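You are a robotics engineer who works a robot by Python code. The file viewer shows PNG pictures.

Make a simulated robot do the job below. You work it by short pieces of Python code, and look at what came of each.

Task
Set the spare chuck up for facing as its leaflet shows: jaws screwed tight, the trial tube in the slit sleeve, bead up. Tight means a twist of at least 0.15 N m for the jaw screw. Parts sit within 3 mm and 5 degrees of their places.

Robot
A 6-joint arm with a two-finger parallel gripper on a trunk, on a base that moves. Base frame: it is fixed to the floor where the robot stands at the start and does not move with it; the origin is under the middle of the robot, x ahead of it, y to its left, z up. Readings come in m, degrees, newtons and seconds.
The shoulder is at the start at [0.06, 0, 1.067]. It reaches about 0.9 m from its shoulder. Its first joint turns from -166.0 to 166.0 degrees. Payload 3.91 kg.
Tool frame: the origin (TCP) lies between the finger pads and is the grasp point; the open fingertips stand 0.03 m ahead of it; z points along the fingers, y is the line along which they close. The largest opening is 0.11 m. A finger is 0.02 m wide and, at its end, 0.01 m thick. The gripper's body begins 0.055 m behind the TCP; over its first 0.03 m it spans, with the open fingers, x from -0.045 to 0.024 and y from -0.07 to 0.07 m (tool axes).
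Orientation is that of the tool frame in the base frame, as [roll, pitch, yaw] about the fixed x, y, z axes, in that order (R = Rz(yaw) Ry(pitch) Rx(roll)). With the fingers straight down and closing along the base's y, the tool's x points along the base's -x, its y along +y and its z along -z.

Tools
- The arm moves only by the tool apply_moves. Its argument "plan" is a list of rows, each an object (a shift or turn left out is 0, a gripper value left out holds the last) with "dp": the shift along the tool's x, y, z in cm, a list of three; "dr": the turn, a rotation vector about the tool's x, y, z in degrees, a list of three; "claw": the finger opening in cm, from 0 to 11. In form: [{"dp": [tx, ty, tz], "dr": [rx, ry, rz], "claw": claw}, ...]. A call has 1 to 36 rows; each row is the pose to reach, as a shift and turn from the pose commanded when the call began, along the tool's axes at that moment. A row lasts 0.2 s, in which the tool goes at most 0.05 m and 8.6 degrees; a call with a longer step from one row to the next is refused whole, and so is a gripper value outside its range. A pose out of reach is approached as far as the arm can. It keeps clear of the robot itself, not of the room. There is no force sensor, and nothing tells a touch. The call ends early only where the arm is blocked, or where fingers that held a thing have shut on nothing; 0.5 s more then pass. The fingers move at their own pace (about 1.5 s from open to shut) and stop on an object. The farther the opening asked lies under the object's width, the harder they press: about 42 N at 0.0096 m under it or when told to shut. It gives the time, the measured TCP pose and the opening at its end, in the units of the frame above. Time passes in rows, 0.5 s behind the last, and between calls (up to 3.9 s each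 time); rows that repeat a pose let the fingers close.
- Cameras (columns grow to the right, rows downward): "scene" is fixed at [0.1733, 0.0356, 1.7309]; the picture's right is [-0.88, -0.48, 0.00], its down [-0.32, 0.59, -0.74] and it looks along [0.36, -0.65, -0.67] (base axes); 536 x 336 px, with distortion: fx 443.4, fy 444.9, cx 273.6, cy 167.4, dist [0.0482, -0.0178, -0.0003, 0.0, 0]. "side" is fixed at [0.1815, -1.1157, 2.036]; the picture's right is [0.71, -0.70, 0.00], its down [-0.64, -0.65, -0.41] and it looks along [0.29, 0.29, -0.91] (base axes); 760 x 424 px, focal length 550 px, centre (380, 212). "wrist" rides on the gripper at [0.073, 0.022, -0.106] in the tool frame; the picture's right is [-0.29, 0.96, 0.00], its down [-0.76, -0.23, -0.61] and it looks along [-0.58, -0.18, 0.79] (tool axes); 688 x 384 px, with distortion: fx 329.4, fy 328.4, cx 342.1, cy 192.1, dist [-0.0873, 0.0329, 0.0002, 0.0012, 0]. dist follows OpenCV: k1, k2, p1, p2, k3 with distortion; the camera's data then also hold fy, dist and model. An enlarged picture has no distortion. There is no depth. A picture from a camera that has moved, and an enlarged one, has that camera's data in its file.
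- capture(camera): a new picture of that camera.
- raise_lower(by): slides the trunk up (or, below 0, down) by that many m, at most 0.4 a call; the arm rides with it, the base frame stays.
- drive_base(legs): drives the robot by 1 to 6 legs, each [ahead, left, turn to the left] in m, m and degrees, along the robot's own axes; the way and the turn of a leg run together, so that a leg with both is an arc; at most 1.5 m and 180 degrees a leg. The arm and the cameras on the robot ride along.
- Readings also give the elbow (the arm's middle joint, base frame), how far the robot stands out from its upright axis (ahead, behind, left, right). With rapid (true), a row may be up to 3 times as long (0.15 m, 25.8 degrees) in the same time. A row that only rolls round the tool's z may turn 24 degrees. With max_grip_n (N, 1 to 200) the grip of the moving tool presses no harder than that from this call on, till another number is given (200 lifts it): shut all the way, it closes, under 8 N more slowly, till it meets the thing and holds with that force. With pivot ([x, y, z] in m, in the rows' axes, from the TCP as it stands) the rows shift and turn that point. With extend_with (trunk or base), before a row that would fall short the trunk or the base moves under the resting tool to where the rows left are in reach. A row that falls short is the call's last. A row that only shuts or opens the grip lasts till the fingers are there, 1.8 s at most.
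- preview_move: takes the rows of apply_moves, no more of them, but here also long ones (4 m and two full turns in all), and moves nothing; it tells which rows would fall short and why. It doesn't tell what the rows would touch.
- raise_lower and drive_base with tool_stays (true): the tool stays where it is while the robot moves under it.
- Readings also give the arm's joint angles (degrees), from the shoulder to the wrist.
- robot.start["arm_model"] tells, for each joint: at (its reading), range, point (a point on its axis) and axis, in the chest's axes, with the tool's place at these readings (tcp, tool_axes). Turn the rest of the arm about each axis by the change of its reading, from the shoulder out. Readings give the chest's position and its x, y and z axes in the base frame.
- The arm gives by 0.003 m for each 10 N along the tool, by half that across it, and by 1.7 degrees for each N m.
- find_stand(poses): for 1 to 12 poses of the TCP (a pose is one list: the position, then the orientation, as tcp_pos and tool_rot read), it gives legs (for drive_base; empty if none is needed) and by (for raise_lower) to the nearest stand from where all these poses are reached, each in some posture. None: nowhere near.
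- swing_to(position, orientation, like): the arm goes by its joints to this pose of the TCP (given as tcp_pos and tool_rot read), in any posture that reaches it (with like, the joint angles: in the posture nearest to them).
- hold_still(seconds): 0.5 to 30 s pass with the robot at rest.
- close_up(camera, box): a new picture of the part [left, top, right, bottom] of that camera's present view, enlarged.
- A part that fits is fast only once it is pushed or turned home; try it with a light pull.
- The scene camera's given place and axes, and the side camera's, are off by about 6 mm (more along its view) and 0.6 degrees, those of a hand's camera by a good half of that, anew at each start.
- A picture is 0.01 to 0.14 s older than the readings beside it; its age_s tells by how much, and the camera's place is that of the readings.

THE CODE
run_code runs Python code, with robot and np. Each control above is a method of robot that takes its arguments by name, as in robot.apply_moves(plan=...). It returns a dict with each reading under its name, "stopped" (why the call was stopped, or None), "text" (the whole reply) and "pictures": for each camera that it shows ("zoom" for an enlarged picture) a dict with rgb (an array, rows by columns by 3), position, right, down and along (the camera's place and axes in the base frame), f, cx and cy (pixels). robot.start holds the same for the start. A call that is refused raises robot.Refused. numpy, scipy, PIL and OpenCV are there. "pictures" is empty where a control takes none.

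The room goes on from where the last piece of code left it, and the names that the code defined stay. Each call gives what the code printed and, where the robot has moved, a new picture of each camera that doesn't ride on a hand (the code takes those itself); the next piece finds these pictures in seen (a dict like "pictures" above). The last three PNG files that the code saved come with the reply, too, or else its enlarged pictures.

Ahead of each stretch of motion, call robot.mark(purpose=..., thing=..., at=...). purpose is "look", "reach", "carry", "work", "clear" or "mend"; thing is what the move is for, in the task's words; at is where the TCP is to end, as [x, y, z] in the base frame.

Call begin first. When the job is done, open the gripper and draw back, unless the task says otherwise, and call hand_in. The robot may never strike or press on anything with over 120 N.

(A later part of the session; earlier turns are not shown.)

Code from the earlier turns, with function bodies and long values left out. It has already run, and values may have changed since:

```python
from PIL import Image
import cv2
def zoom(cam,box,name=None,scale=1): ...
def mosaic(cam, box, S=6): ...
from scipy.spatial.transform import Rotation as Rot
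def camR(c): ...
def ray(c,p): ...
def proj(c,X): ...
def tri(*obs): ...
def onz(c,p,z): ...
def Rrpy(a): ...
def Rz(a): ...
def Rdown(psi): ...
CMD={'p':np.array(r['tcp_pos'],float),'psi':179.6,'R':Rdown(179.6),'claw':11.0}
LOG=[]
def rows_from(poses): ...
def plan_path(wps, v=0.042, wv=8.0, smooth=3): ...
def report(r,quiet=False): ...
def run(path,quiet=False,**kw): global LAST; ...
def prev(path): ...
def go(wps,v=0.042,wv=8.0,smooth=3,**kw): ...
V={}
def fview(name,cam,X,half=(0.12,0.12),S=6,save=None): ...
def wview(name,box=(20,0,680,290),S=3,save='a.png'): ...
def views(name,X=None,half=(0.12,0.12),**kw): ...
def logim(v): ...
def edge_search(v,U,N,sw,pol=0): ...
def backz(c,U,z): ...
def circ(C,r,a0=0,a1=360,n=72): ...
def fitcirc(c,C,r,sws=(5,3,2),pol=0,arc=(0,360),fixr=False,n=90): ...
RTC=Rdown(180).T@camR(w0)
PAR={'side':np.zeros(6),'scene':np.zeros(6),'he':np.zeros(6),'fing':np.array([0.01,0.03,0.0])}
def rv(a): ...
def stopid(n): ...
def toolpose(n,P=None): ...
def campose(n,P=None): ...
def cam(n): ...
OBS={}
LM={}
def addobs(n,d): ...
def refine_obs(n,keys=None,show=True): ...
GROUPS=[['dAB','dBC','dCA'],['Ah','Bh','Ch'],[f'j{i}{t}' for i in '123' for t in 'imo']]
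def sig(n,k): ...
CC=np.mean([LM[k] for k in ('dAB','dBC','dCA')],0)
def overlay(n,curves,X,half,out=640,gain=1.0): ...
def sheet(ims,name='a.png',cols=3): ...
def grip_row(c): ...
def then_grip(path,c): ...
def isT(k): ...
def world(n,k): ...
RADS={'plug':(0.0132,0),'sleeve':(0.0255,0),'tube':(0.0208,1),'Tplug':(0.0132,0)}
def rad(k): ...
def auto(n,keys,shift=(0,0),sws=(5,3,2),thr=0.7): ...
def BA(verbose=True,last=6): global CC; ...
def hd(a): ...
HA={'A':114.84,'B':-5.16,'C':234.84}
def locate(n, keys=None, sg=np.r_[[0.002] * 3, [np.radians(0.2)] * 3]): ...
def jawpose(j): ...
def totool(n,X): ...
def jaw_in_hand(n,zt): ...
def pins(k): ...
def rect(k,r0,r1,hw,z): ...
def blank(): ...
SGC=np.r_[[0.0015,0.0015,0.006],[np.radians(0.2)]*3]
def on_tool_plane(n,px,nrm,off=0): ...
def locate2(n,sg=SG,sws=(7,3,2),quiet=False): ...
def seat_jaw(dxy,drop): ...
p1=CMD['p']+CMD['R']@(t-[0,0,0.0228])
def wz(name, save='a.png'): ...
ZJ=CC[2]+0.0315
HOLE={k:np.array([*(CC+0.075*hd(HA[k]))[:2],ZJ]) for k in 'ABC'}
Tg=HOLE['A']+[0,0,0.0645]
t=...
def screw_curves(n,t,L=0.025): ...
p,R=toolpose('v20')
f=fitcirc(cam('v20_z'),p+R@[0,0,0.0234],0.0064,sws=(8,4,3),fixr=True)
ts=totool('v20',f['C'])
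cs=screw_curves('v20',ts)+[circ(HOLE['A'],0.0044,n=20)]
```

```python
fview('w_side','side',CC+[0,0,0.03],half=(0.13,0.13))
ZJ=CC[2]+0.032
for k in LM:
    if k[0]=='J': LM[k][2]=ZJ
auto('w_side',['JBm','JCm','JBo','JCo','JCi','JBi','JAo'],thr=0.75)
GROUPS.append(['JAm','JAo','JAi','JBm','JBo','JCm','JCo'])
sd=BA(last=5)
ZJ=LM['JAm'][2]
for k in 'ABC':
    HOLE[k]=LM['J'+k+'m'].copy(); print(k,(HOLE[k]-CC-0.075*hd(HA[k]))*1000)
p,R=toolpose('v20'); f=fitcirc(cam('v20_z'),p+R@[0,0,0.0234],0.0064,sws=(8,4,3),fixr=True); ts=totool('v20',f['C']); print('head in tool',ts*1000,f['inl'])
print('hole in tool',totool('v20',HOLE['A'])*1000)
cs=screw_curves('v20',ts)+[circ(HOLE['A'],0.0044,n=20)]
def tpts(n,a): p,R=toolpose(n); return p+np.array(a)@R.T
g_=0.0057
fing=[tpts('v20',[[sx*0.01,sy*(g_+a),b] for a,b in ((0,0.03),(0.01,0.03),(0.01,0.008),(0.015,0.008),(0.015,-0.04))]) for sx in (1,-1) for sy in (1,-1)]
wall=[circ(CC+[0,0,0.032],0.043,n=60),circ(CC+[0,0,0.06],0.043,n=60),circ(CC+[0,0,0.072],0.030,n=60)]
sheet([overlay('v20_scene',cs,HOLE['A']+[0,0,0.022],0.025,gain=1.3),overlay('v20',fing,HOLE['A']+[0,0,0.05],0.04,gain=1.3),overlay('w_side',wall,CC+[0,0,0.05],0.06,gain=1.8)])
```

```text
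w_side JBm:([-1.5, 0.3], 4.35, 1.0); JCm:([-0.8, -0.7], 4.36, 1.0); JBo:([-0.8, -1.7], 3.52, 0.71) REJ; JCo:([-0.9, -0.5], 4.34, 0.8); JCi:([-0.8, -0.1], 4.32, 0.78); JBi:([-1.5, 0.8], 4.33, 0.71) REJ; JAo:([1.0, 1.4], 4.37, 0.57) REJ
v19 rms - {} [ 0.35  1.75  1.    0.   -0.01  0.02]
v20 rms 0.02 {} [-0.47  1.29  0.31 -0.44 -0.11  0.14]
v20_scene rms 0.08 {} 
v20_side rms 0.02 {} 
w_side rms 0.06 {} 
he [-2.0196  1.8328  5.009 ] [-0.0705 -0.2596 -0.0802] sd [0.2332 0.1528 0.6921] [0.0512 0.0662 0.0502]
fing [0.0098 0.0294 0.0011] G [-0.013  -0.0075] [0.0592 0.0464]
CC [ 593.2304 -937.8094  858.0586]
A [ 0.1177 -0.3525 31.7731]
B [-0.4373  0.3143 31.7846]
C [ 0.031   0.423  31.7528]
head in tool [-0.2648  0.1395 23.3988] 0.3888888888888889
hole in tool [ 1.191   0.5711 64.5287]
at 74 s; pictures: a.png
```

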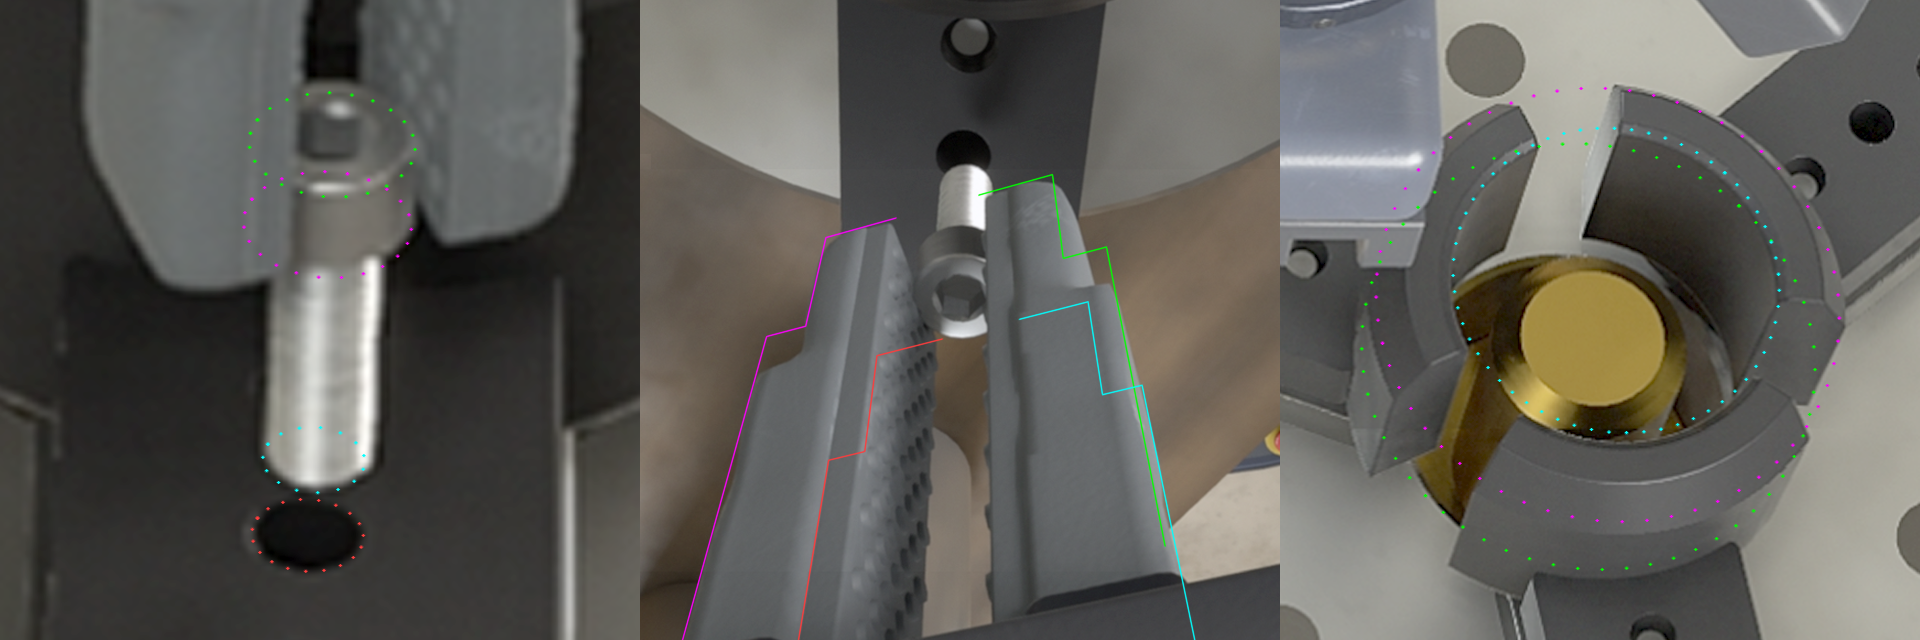

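```python
p0=CMD['p']+CMD['R']@[0.001,0,0]
go([(p0-[0,0,0.006],315,None,0.004),(p0-[0,0,0.0135],315,None,0.003)],smooth=1)
def check(n,keys,k,sg=SGC,pre=None):
    wview(n,box=(60,0,640,240)); wz(n+'_z',None)
    PAR['pose:'+n]=np.array([0,0,max(0,LOG[-1]['e'][2]-0.0014),0,0,0.]) if pre is None else np.array(pre,float)
    auto(n,keys,sws=(12,4,2),thr=0.55); locate2(n,sg=sg)
    print('hole in tool',totool(n,HOLE[k])*1000)
check('v21',['dAB','dCA'],'A')
fview('v21_scene','scene',HOLE['A']+[0,0,0.02],half=(0.05,0.05))
cs=screw_curves('v21',np.array([0.00017,0.00028,0.02265]))+[circ(HOLE['A'],0.0044,n=20)]
sheet([overlay(n,cs,HOLE['A']+[0,0,0.015],0.022,gain=1.3) for n in ('v21_z','v21_scene')],'b.png',cols=2)
```

```text
t 75.5 cmd [ 0.5625 -0.8704  0.9405] 315.0 err mm [0.8 1.2 1.6] deg [ 0.  -0.   0.1] gap 0.0114 q [  33.    25.5    0.   109.9    0.    44.6 -168.4] chest z 1.0664  
v21 dAB:([-2.6, -8.4], 7.93, 1.0); dCA:([-2.5, -6.7], 7.93, 1.0)
v21 hand - cmd: mm [-0.85  1.05  0.67] deg [-0.25  0.02  0.12] pt res 1.0 2 rim inl 90
hole in tool [ 0.5876  0.2262 51.3764]
at 75 s; pictures: scene, side, a.png, b.png
```

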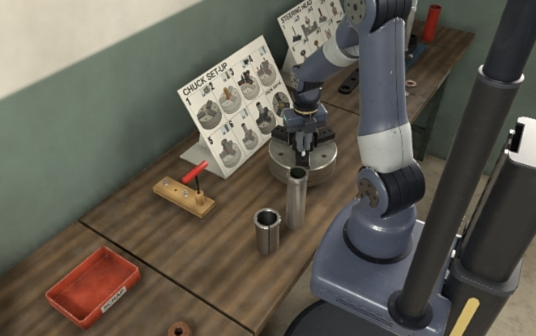

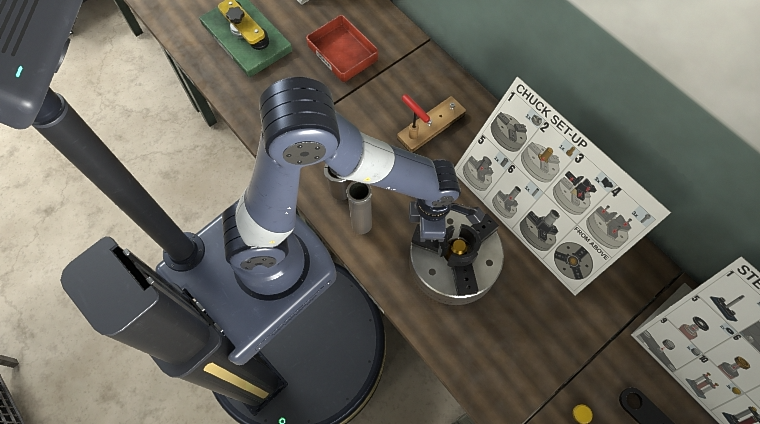

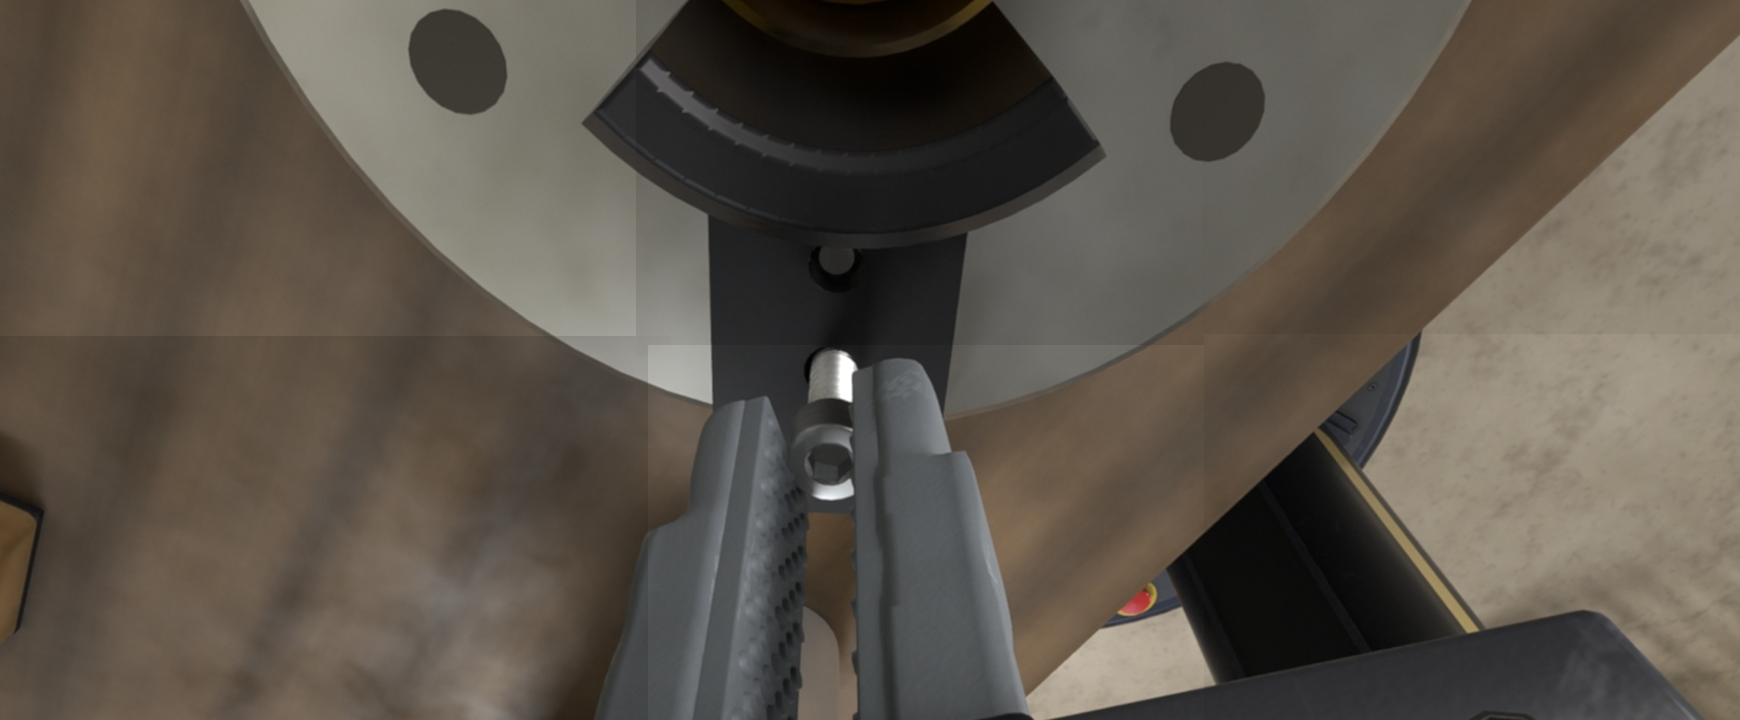

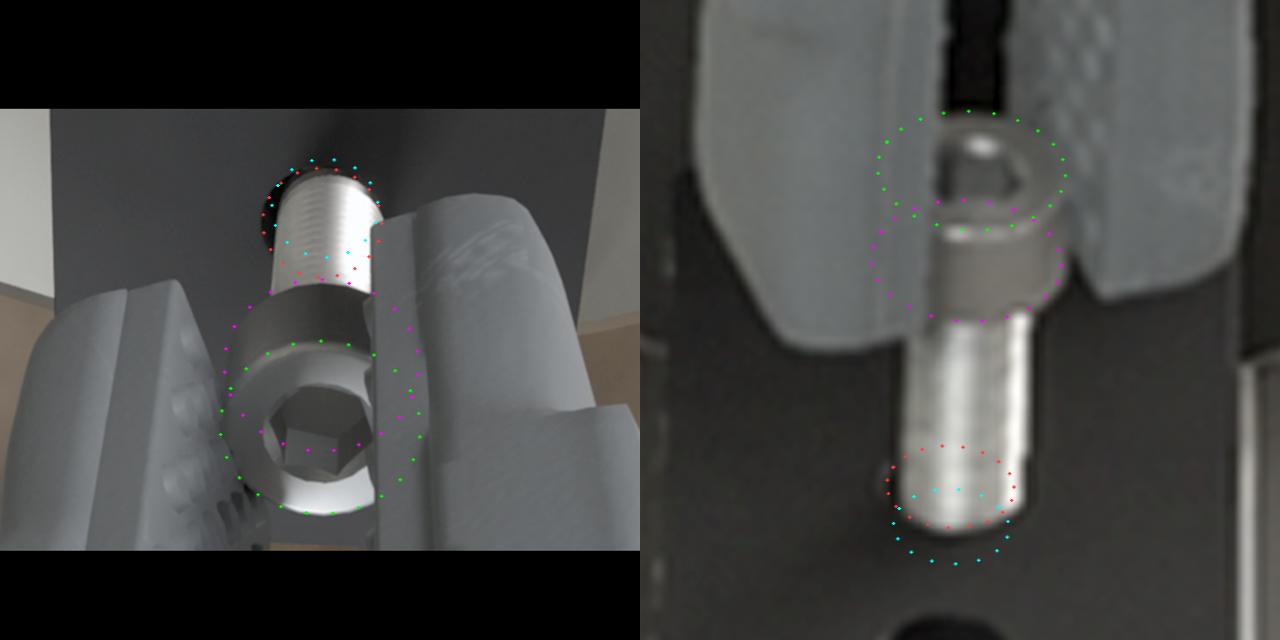

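```python
p0=CMD['p']+CMD['R']@[0,-0.0003,0]
go([(p0-[0,0,0.0165],315,None,0.004)],smooth=1)
check('v22',['dAB','dCA'],'A')
fview('v22_scene','scene',HOLE['A']+[0,0,0.02],half=(0.05,0.05))
TS=np.array([0.0,0.0002,0.023])
cs=screw_curves('v22',TS)+[circ(HOLE['A'],0.0044,n=20)]
sheet([overlay(n,cs,HOLE['A']+[0,0,0.01],0.022,gain=1.3) for n in ('v22_z','v22_scene')],'b.png',cols=2)
```

```text
t 76.9 cmd [ 0.5627 -0.8701  0.924 ] 315.0 err mm [1.8 0.9 4.7] deg [-0.07 -0.07  0.1 ] gap 0.0114 q [  33.    27.7    0.   110.5    0.    41.8 -168.4] chest z 1.0666  
v22 dAB:([-3.2, -4.3], 7.97, 1.0); dCA:([-1.6, -2.3], 7.97, 1.0)
v22 hand - cmd: mm [-0.65  0.65  2.93] deg [-0.33 -0.05  0.13] pt res 1.0 2 rim inl 91
hole in tool [ 0.1298  0.4153 37.1372]
at 77 s; pictures: scene, side, a.png, b.png
```

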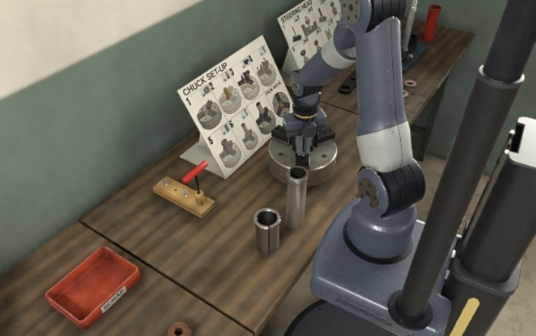

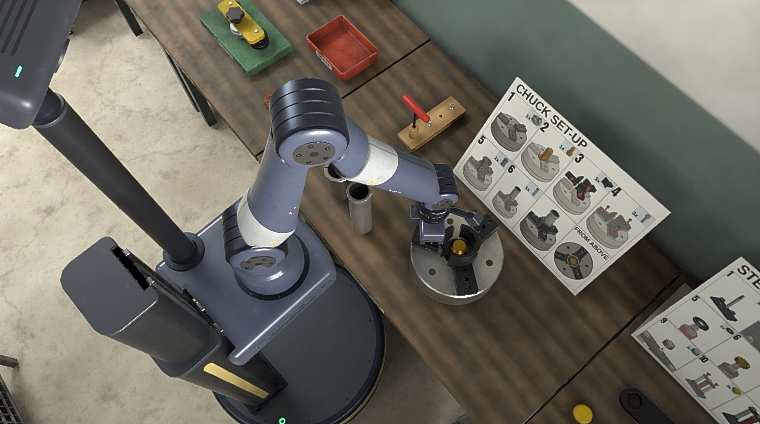

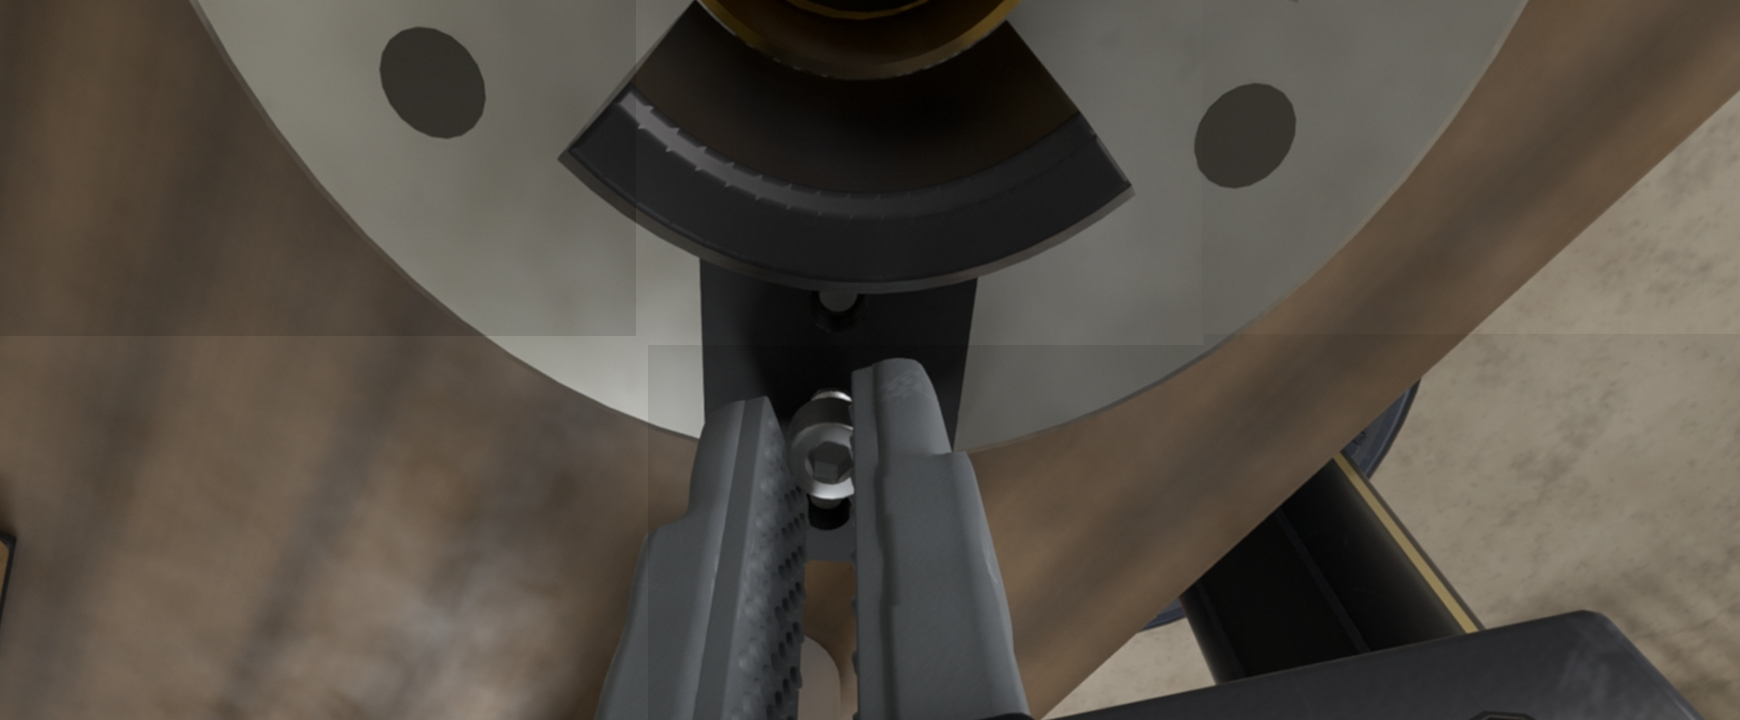

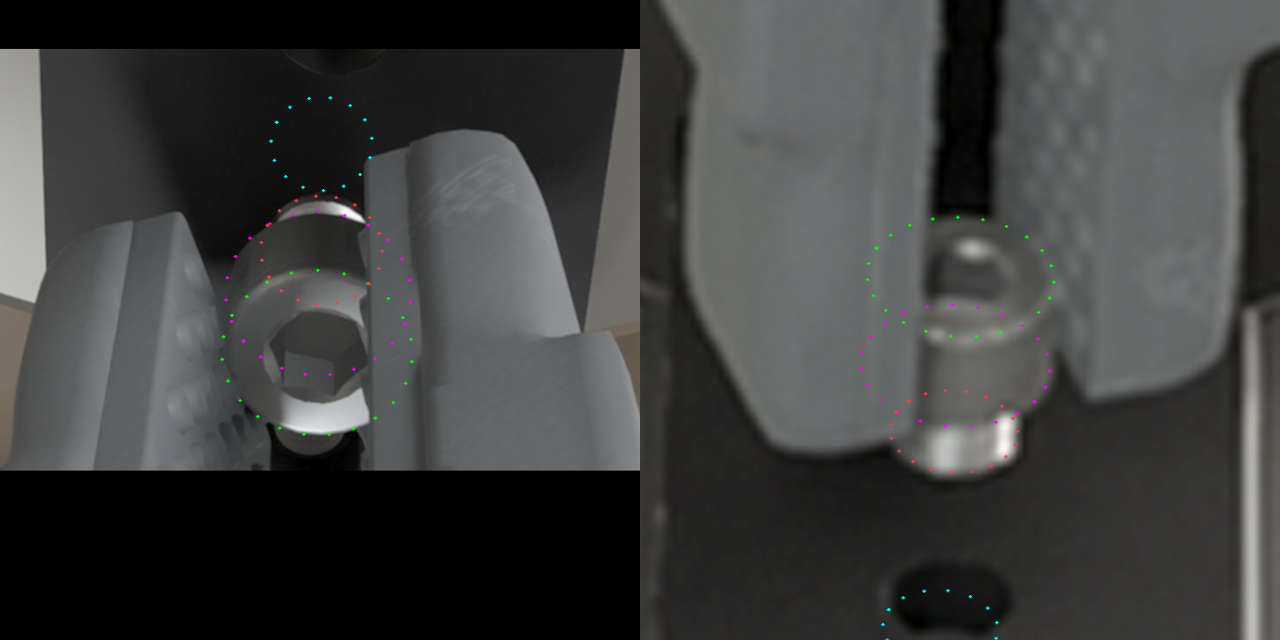

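```python
def rows_from(poses):
    rows=[]; last=0
    for p,R,c in poses:
        a=Rot.from_matrix(CMD['R'].T@R).as_rotvec(degrees=True)[2]; a=last+(a-last+180)%360-180; last=a
        row={'dp':np.round(CMD['R'].T@(p-CMD['p'])*100,6).tolist(),'dr':[0,0,round(float(a),6)]}
        if c is not None: row['claw']=float(c)
        rows.append(row)
    return rows
def roll(p,a0,a1,step=23.5,claw=None):
    n=int(np.ceil(abs(a1-a0)/step))+1; w_=np.ones(n); w_[0]=w_[-1]=0.5
    return [(np.array(p,float),a0+(a1-a0)*s,claw) for s in np.cumsum(w_)/w_.sum()]
pth=roll(CMD['p'],315,-21); prev(pth)
robot.mark(purpose='work',thing='first jaw screw',at=CMD['p'].tolist())
run(pth)
check('v23',['dAB','dCA'],'A')
fview('v23_scene','scene',HOLE['A']+[0,0,0.02],half=(0.05,0.05))
cs=screw_curves('v23',TS)+[circ(HOLE['A'],0.0044,n=20)]
sheet([overlay(n,cs,HOLE['A']+[0,0,0.01],0.022,gain=1.3) for n in ('v23_z','v23_scene')],'b.png',cols=2)
```

```text
16 every row is in reach
t 80.5 cmd [ 0.5627 -0.8701  0.924 ] -21.0 err mm [1.2 0.9 2.8] deg [ 0.19 -0.07  0.1 ] gap 0.0114 q [ 33.   27.8   0.  110.5   0.2  41.7 167.3] chest z 1.0664  
v23 dAB:none REJ; dCA:([-1.5, -2.5], 8.07, 0.61)
v23 hand - cmd: mm [-1.07  0.    1.99] deg [ 0.17 -0.32  0.25] pt res 0.7 1 rim inl 96
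hole in tool [ 0.069   0.0414 36.1993]
at 80 s; pictures: scene, side, a.png, b.png
```

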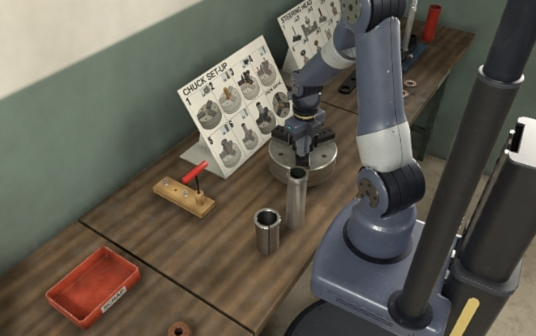

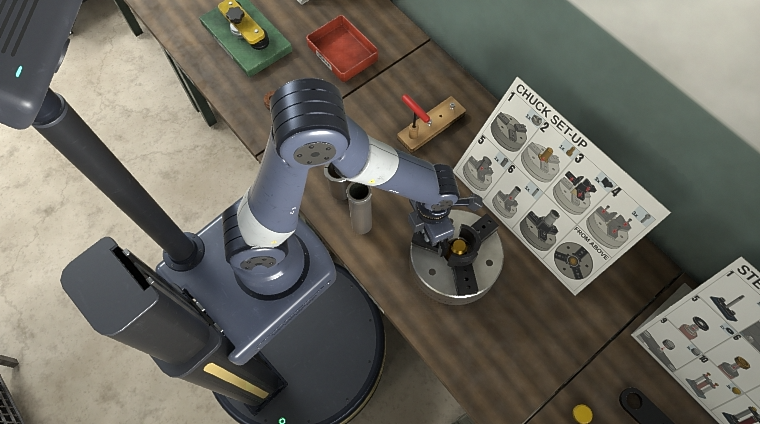

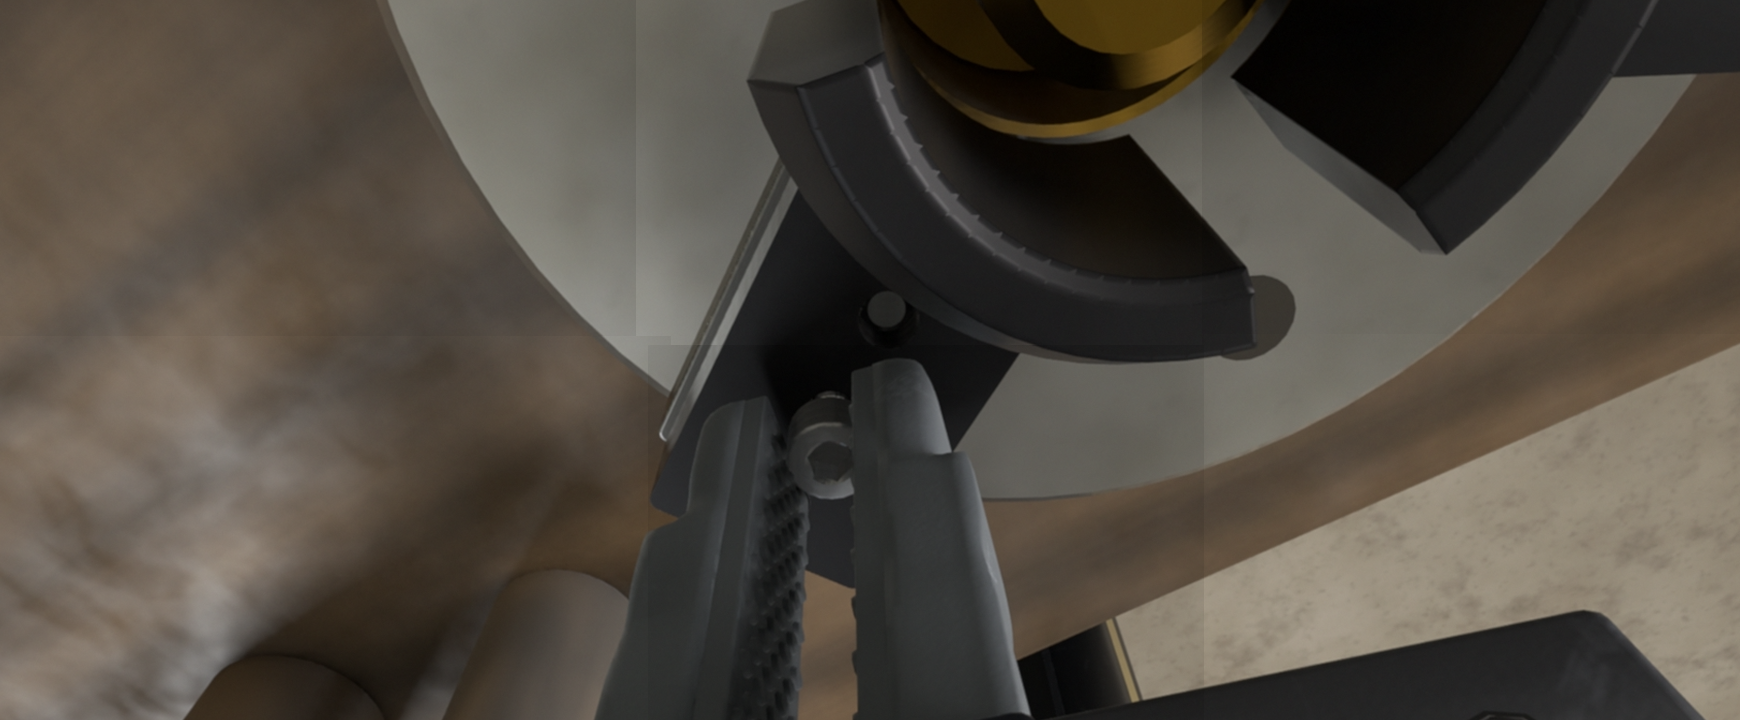

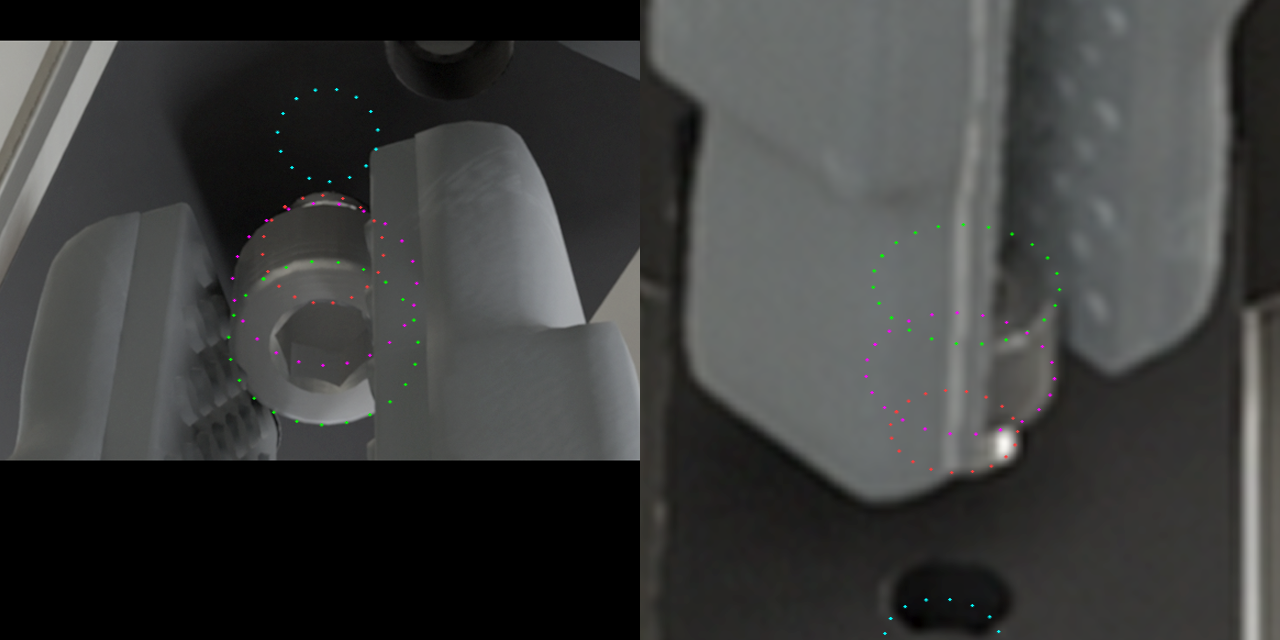

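```python
def back(p,a_lo,a_hi,z):
    q=np.array([*p[:2],z])
    return [(CMD['p'].copy(),a_lo,1.8),(q,a_lo+7,None)]+roll(q,a_lo+7,a_hi)+[(q,a_hi,0.2)]
def stroke(z,a_hi,a_lo,xy=None):
    p=CMD['p'] if xy is None else np.array([*xy,0]); q=np.array([*p[:2],z])
    return back(p,CMD['psi'],a_hi,z)+roll(q,a_hi,a_lo)
def headtop(n,zt=0.023,half=0.009,out=360,gain=1.4):
    # head seen from above in tool axes (x up, y right)
    c=cam(n); p,R=toolpose(n); s=np.linspace(-half,half,out); Y,X=np.meshgrid(s,-s)
    U=proj(c,p+np.c_[X.ravel(),Y.ravel(),np.full(X.size,zt)]@R.T).reshape(out,out,2).astype(np.float32)
    im=cv2.remap(c['rgb'],U[...,0],U[...,1],cv2.INTER_CUBIC).astype(float); m=im[out//4:-out//4,out//4:-out//4]; lo,hi=np.percentile(m,[1,99])
    return np.clip((im-lo)/(hi-lo)*230+10,0,255).astype(np.uint8)
ims=[headtop('v22_z'),headtop('v23_z')]
for i,z in enumerate((0.924,0.923,0.922)):
    run(stroke(z,315,-21)); n=f'v{24+i}'
    check(n,['dCA'],'A',pre=[-0.001,0,-0.0005,0,0,0]); ims.append(headtop(n+'_z'))
sheet(ims,'b.png',cols=5)
```

```text
t 88.5 cmd [ 0.5627 -0.8701  0.924 ] -21.0 err mm [-0.1  0.6  0.7] deg [ 0.32 -0.01 -0.  ] gap 0.0118 q [ 33.1  28.2   0.  110.6   0.3  41.4 167.3] chest z 1.0664  
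v24 dCA:([2.6, -0.2], 8.05, 0.57)
v24 hand - cmd: mm [-1.32  0.34 -0.68] deg [ 0.07 -0.21  0.09] pt res 0.5 1 rim inl 93
hole in tool [ 0.4709  0.1809 33.4881]
t 96.6 cmd [ 0.5627 -0.8701  0.923 ] -21.0 err mm [0.3 2.2 1.6] deg [ 0.19 -0.07  0.1 ] gap 0.012 q [ 33.1  28.2   0.  110.7   0.2  41.1 167.2] chest z 1.0664  
v25 dCA:([1.9, -0.9], 7.99, 0.59)
v25 hand - cmd: mm [-0.78  0.36 -0.07] deg [ 0.01 -0.05  0.01] pt res 0.1 1 rim inl 58
hole in tool [ 0.054   0.326  33.0942]
t 104.6 cmd [ 0.5627 -0.8701  0.922 ] -21.0 err mm [ 0.3  0.  -0.2] deg [ 0.22  0.02 -0.1 ] gap 0.0119 q [ 33.1  28.5   0.  110.8   0.2  40.9 167.6] chest z 1.0664  
v26 dCA:([3.2, 0.1], 8.11, 0.59)
v26 hand - cmd: mm [-1.04  0.38 -1.03] deg [ 0.01 -0.05  0.  ] pt res 0.2 1 rim inl 60
hole in tool [ 0.2993  0.2505 31.1342]
at 105 s; pictures: scene, side, a.png, b.png
```

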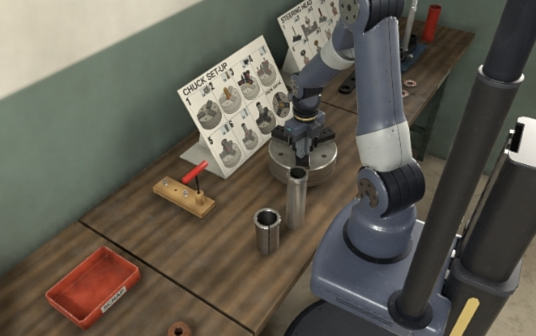

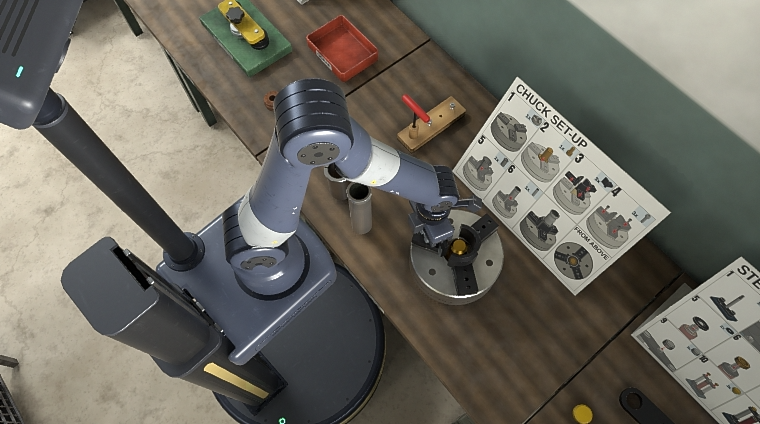

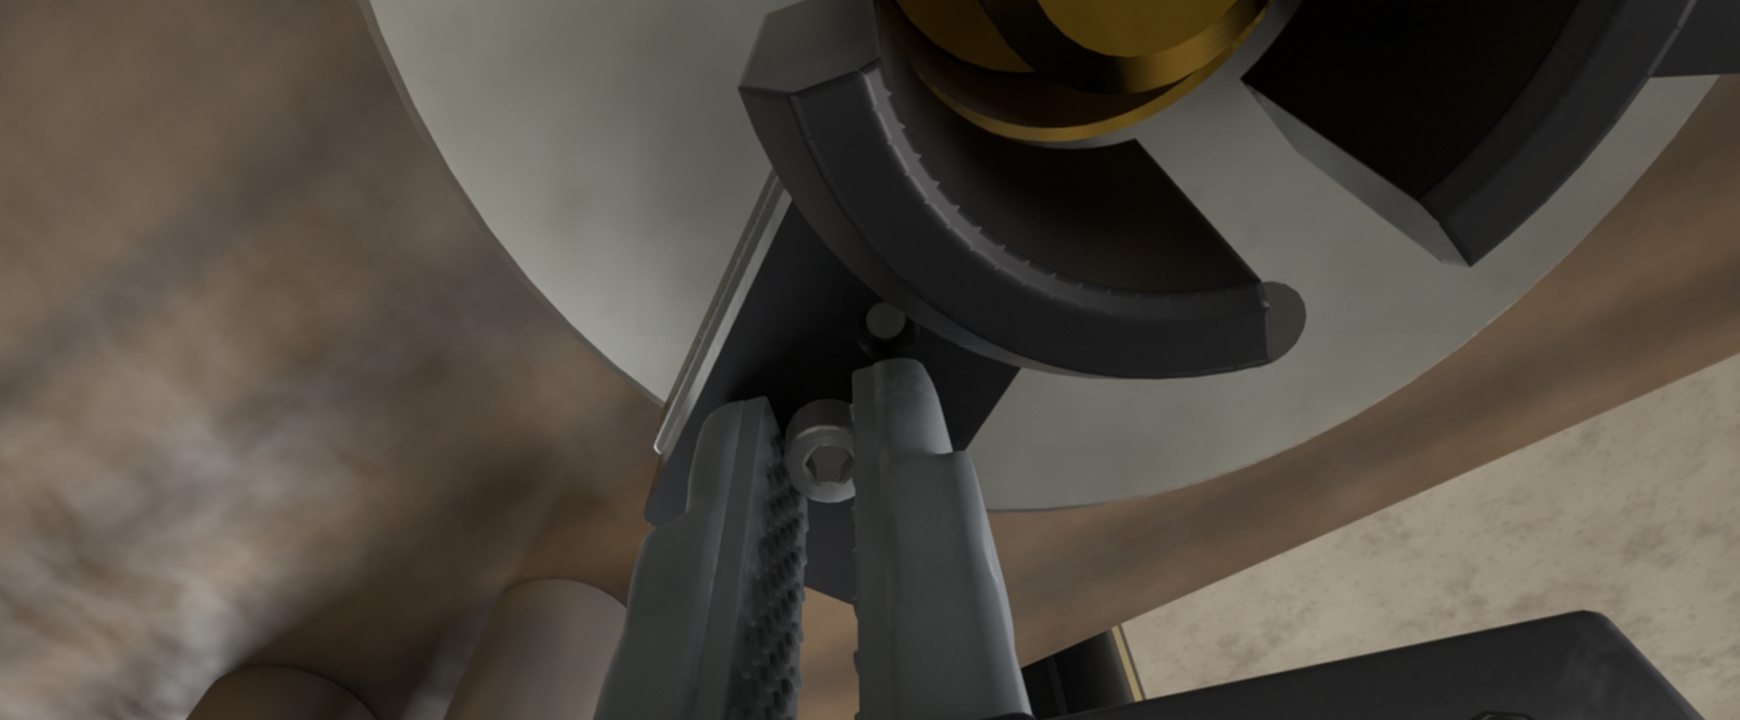

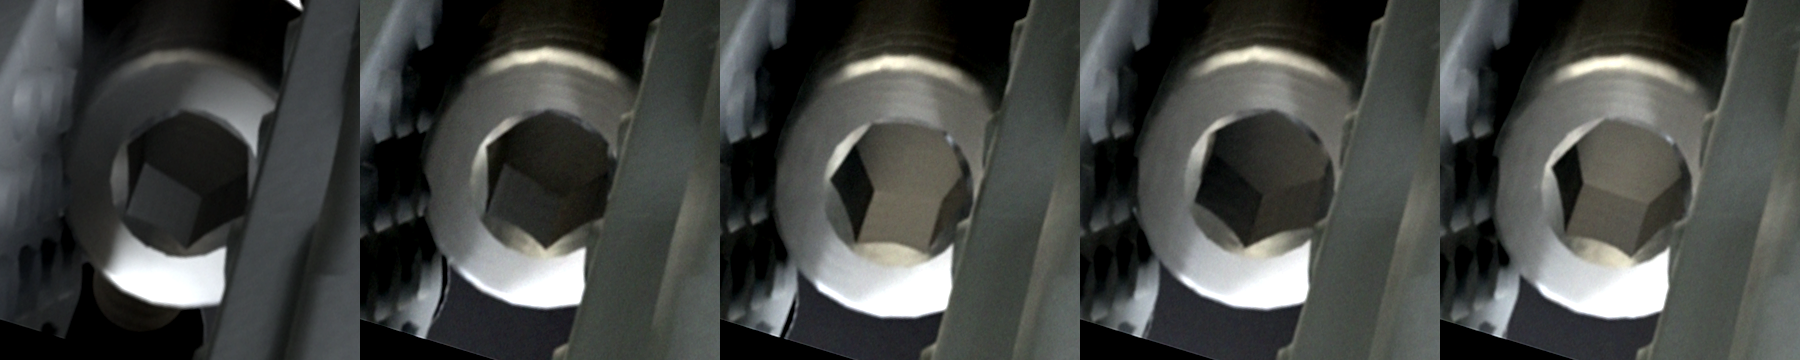

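```python
def headh(n,k,zt=0.023):
    c=cam(n+'_z'); p,R=toolpose(n); f=fitcirc(c,p+R@[0,0.0002,zt],0.0064,sws=(14,6,3),fixr=True,arc=(CMD['psi']+80,CMD['psi']+195))
    o,d=ray(c,f['px']); t=(HOLE[k][:2]-o[:2])@d[:2]/(d[:2]@d[:2]); X=o+t*d
    print(n,'head above jaw',round((X[2]-HOLE[k][2])*1000,2),'in tool',np.round(totool(n,X)*1000,2),round(f['inl'],2)); return X[2]-HOLE[k][2]
for n in ('v23','v24','v25','v26'): headh(n,'A')
run(stroke(0.922,315,-21)); check('v27',['dCA'],'A',pre=[-0.001,0,-0.0008,0,0,0]); headh('v27','A')
run(back(CMD['p'],-21,315,0.9215)); check('v28',['dAB','dCA'],'A',pre=[-0.001,0,0,0,0,0]); headh('v28','A')
fview('v28_scene','scene',HOLE['A']+[0,0,0.02],half=(0.05,0.05))
cs=[circ(HOLE['A']+[0,0,0.008],0.0064,n=24),circ(HOLE['A'],0.0065,n=24)]
sheet([headtop(n+'_z') for n in ('v26','v27','v28')]+[overlay('v28_scene',cs,HOLE['A']+[0,0,0.004],0.012,gain=1.5,out=360)],'b.png',cols=4)
```

```text
v23 head above jaw 13.21 in tool [ 0.02  0.28 22.99] 0.79
v24 head above jaw 12.16 in tool [ 0.48  0.25 21.33] 0.76
v25 head above jaw 10.45 in tool [ 0.15  0.06 22.64] 0.74
v26 head above jaw 9.63 in tool [ 0.34  0.15 21.5 ] 0.79
t 113.2 cmd [ 0.5627 -0.8701  0.922 ] -21.0 err mm [0.8 0.9 1. ] deg [-0.01 -0.32  0.  ] gap 0.0121 q [ 33.1  28.2   0.  111.    0.3  40.5 167.4] chest z 1.0664  
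v27 dCA:([1.5, 0.4], 7.99, 0.62)
v27 hand - cmd: mm [-0.93  0.28 -0.37] deg [-0.06 -0.32  0.01] pt res 0.9 1 rim inl 104
hole in tool [ 0.0066  0.2124 31.8028]
v27 head above jaw 8.22 in tool [ 0.04  0.24 23.58] 0.73
t 117.7 cmd [ 0.5627 -0.8701  0.9215] 315.0 err mm [0.6 1.5 1.1] deg [-0.21  0.07 -0.  ] gap 0.0104 q [  32.8   28.2    0.   110.8   -0.3   41.  -167.9] chest z 1.0664  
v28 dAB:([0.9, -7.3], 7.94, 1.0); dCA:([-1.8, -7.3], 7.9, 1.0)
v28 hand - cmd: mm [-1.37  1.13  0.87] deg [-0.41  0.01  0.04] pt res 1.1 2 rim inl 81
hole in tool [ 0.997   0.2098 32.5482]
v28 head above jaw 10.99 in tool [ 1.    0.42 21.56] 0.21
at 118 s; pictures: scene, side, a.png, b.png
```

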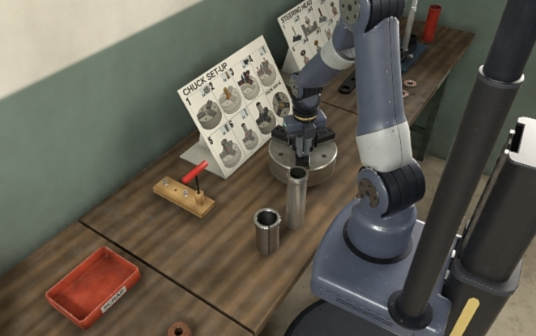

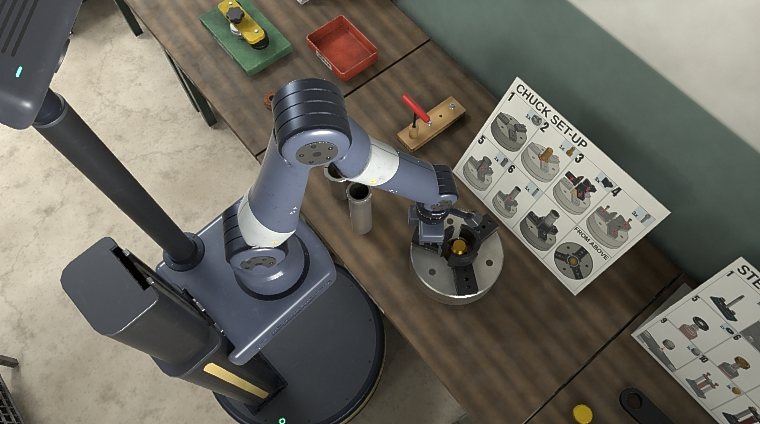

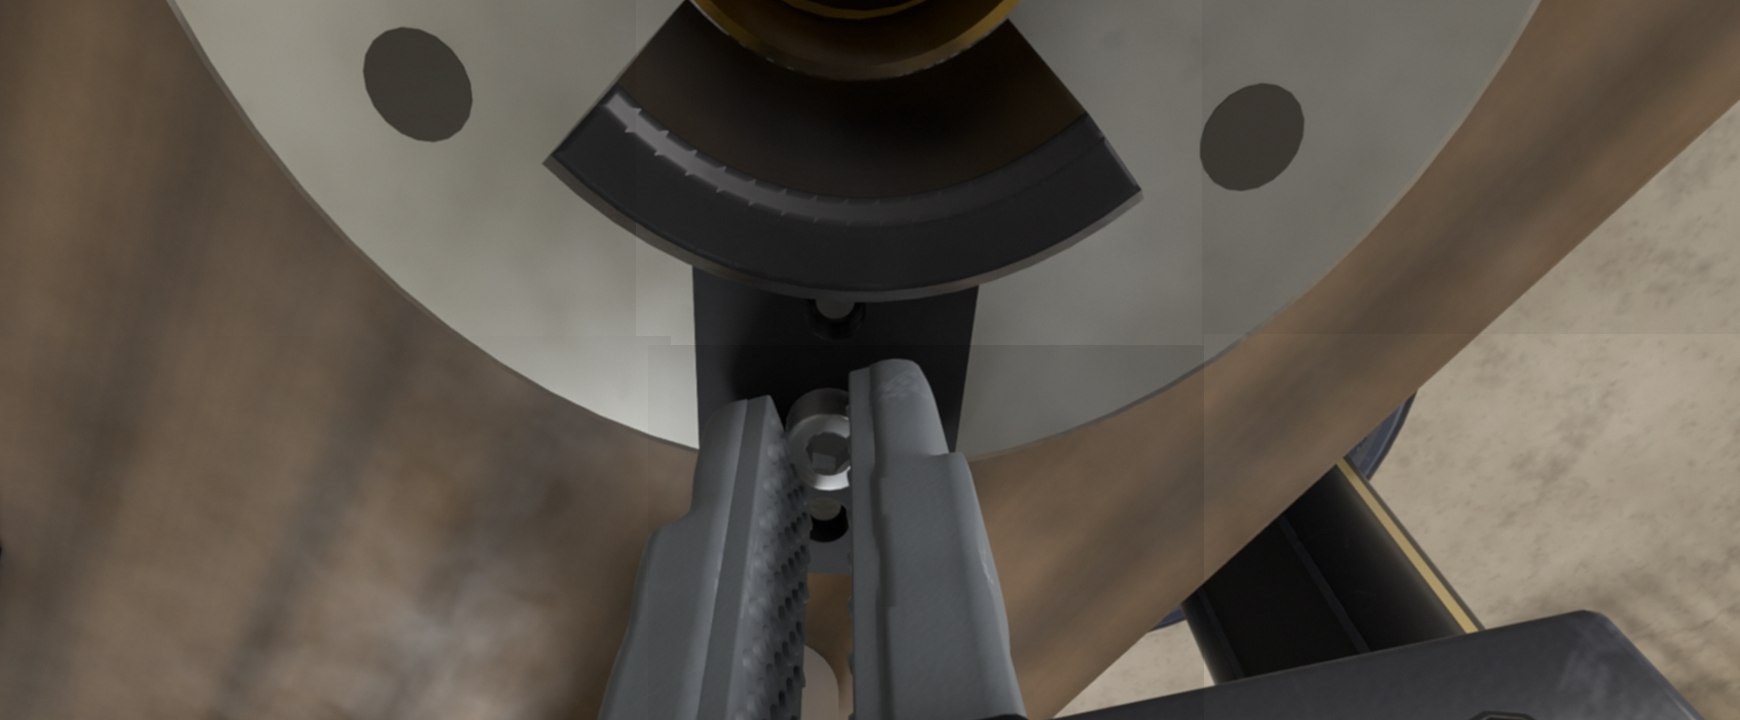

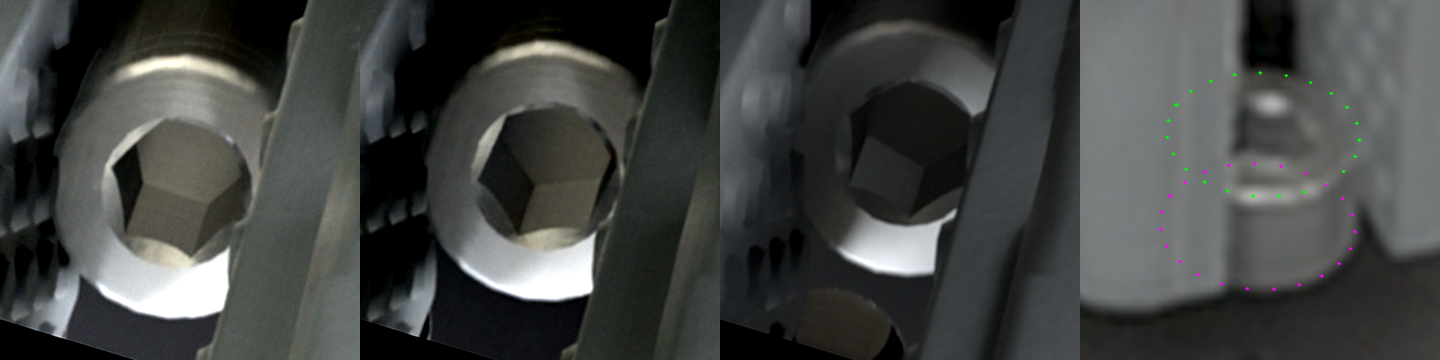

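```python
run(roll(CMD['p'],315,205)); check('v29',['dAB','dCA'],'A',pre=[-0.001,0,0,0,0,0])
sheet([headtop(n+'_z') for n in ('v28','v29')],'b.png',cols=2)
def camyaw(n): v=V[n]; return Rot.from_matrix(camR(v)@(v['cR']@RTC).T).as_rotvec(degrees=True)
for n in ('v22','v23','v24','v25','v26','v27','v28','v29'):
    l=V[n]['log']; q=l['r']['joint angles']; print(n,np.round(camyaw(n),2),np.round(l['er'],2),round(180-q[0]-q[6]-q[4]*np.cos(np.radians(q[5]))-l['psi']-0.5,2))
```

```text
t 119.3 cmd [ 0.5627 -0.8701  0.9215] 205.0 err mm [0.9 1.3 0.7] deg [ 0.09  0.04 -0.1 ] gap 0.0103 q [ 33.   28.3   0.  110.7   0.   41.1 -58.3] chest z 1.0664  
v29 dAB:([12.3, 1.1], 7.75, 0.28) REJ; dCA:([-2.4, -7.1], 7.98, 0.53) REJ
v29 hand - cmd: mm [-0.6   0.13 -0.36] deg [-0.02 -0.02 -0.01] pt res - 0 rim inl 48
hole in tool [ 0.2392  0.032  31.3112]
v22 [-0.07 -0.07 -0.04] [-0.07 -0.07  0.1 ] -0.1
v23 [ 0.01 -0.04  0.12] [ 0.19 -0.07  0.1 ] 0.05
v24 [0.15 0.07 0.01] [ 0.32 -0.01 -0.  ] -0.13
v25 [0.15 0.05 0.06] [ 0.19 -0.07  0.1 ] 0.05
v26 [ 0.2   0.05 -0.1 ] [ 0.22  0.02 -0.1 ] -0.35
v27 [-0.1  -0.35 -0.1 ] [-0.01 -0.32  0.  ] -0.23
v28 [-0.22  0.07 -0.1 ] [-0.21  0.07 -0.  ] -0.17
v29 [ 0.07  0.03 -0.06] [ 0.09  0.04 -0.1 ] -0.2
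at 119 s; pictures: scene, side, a.png, b.png
```

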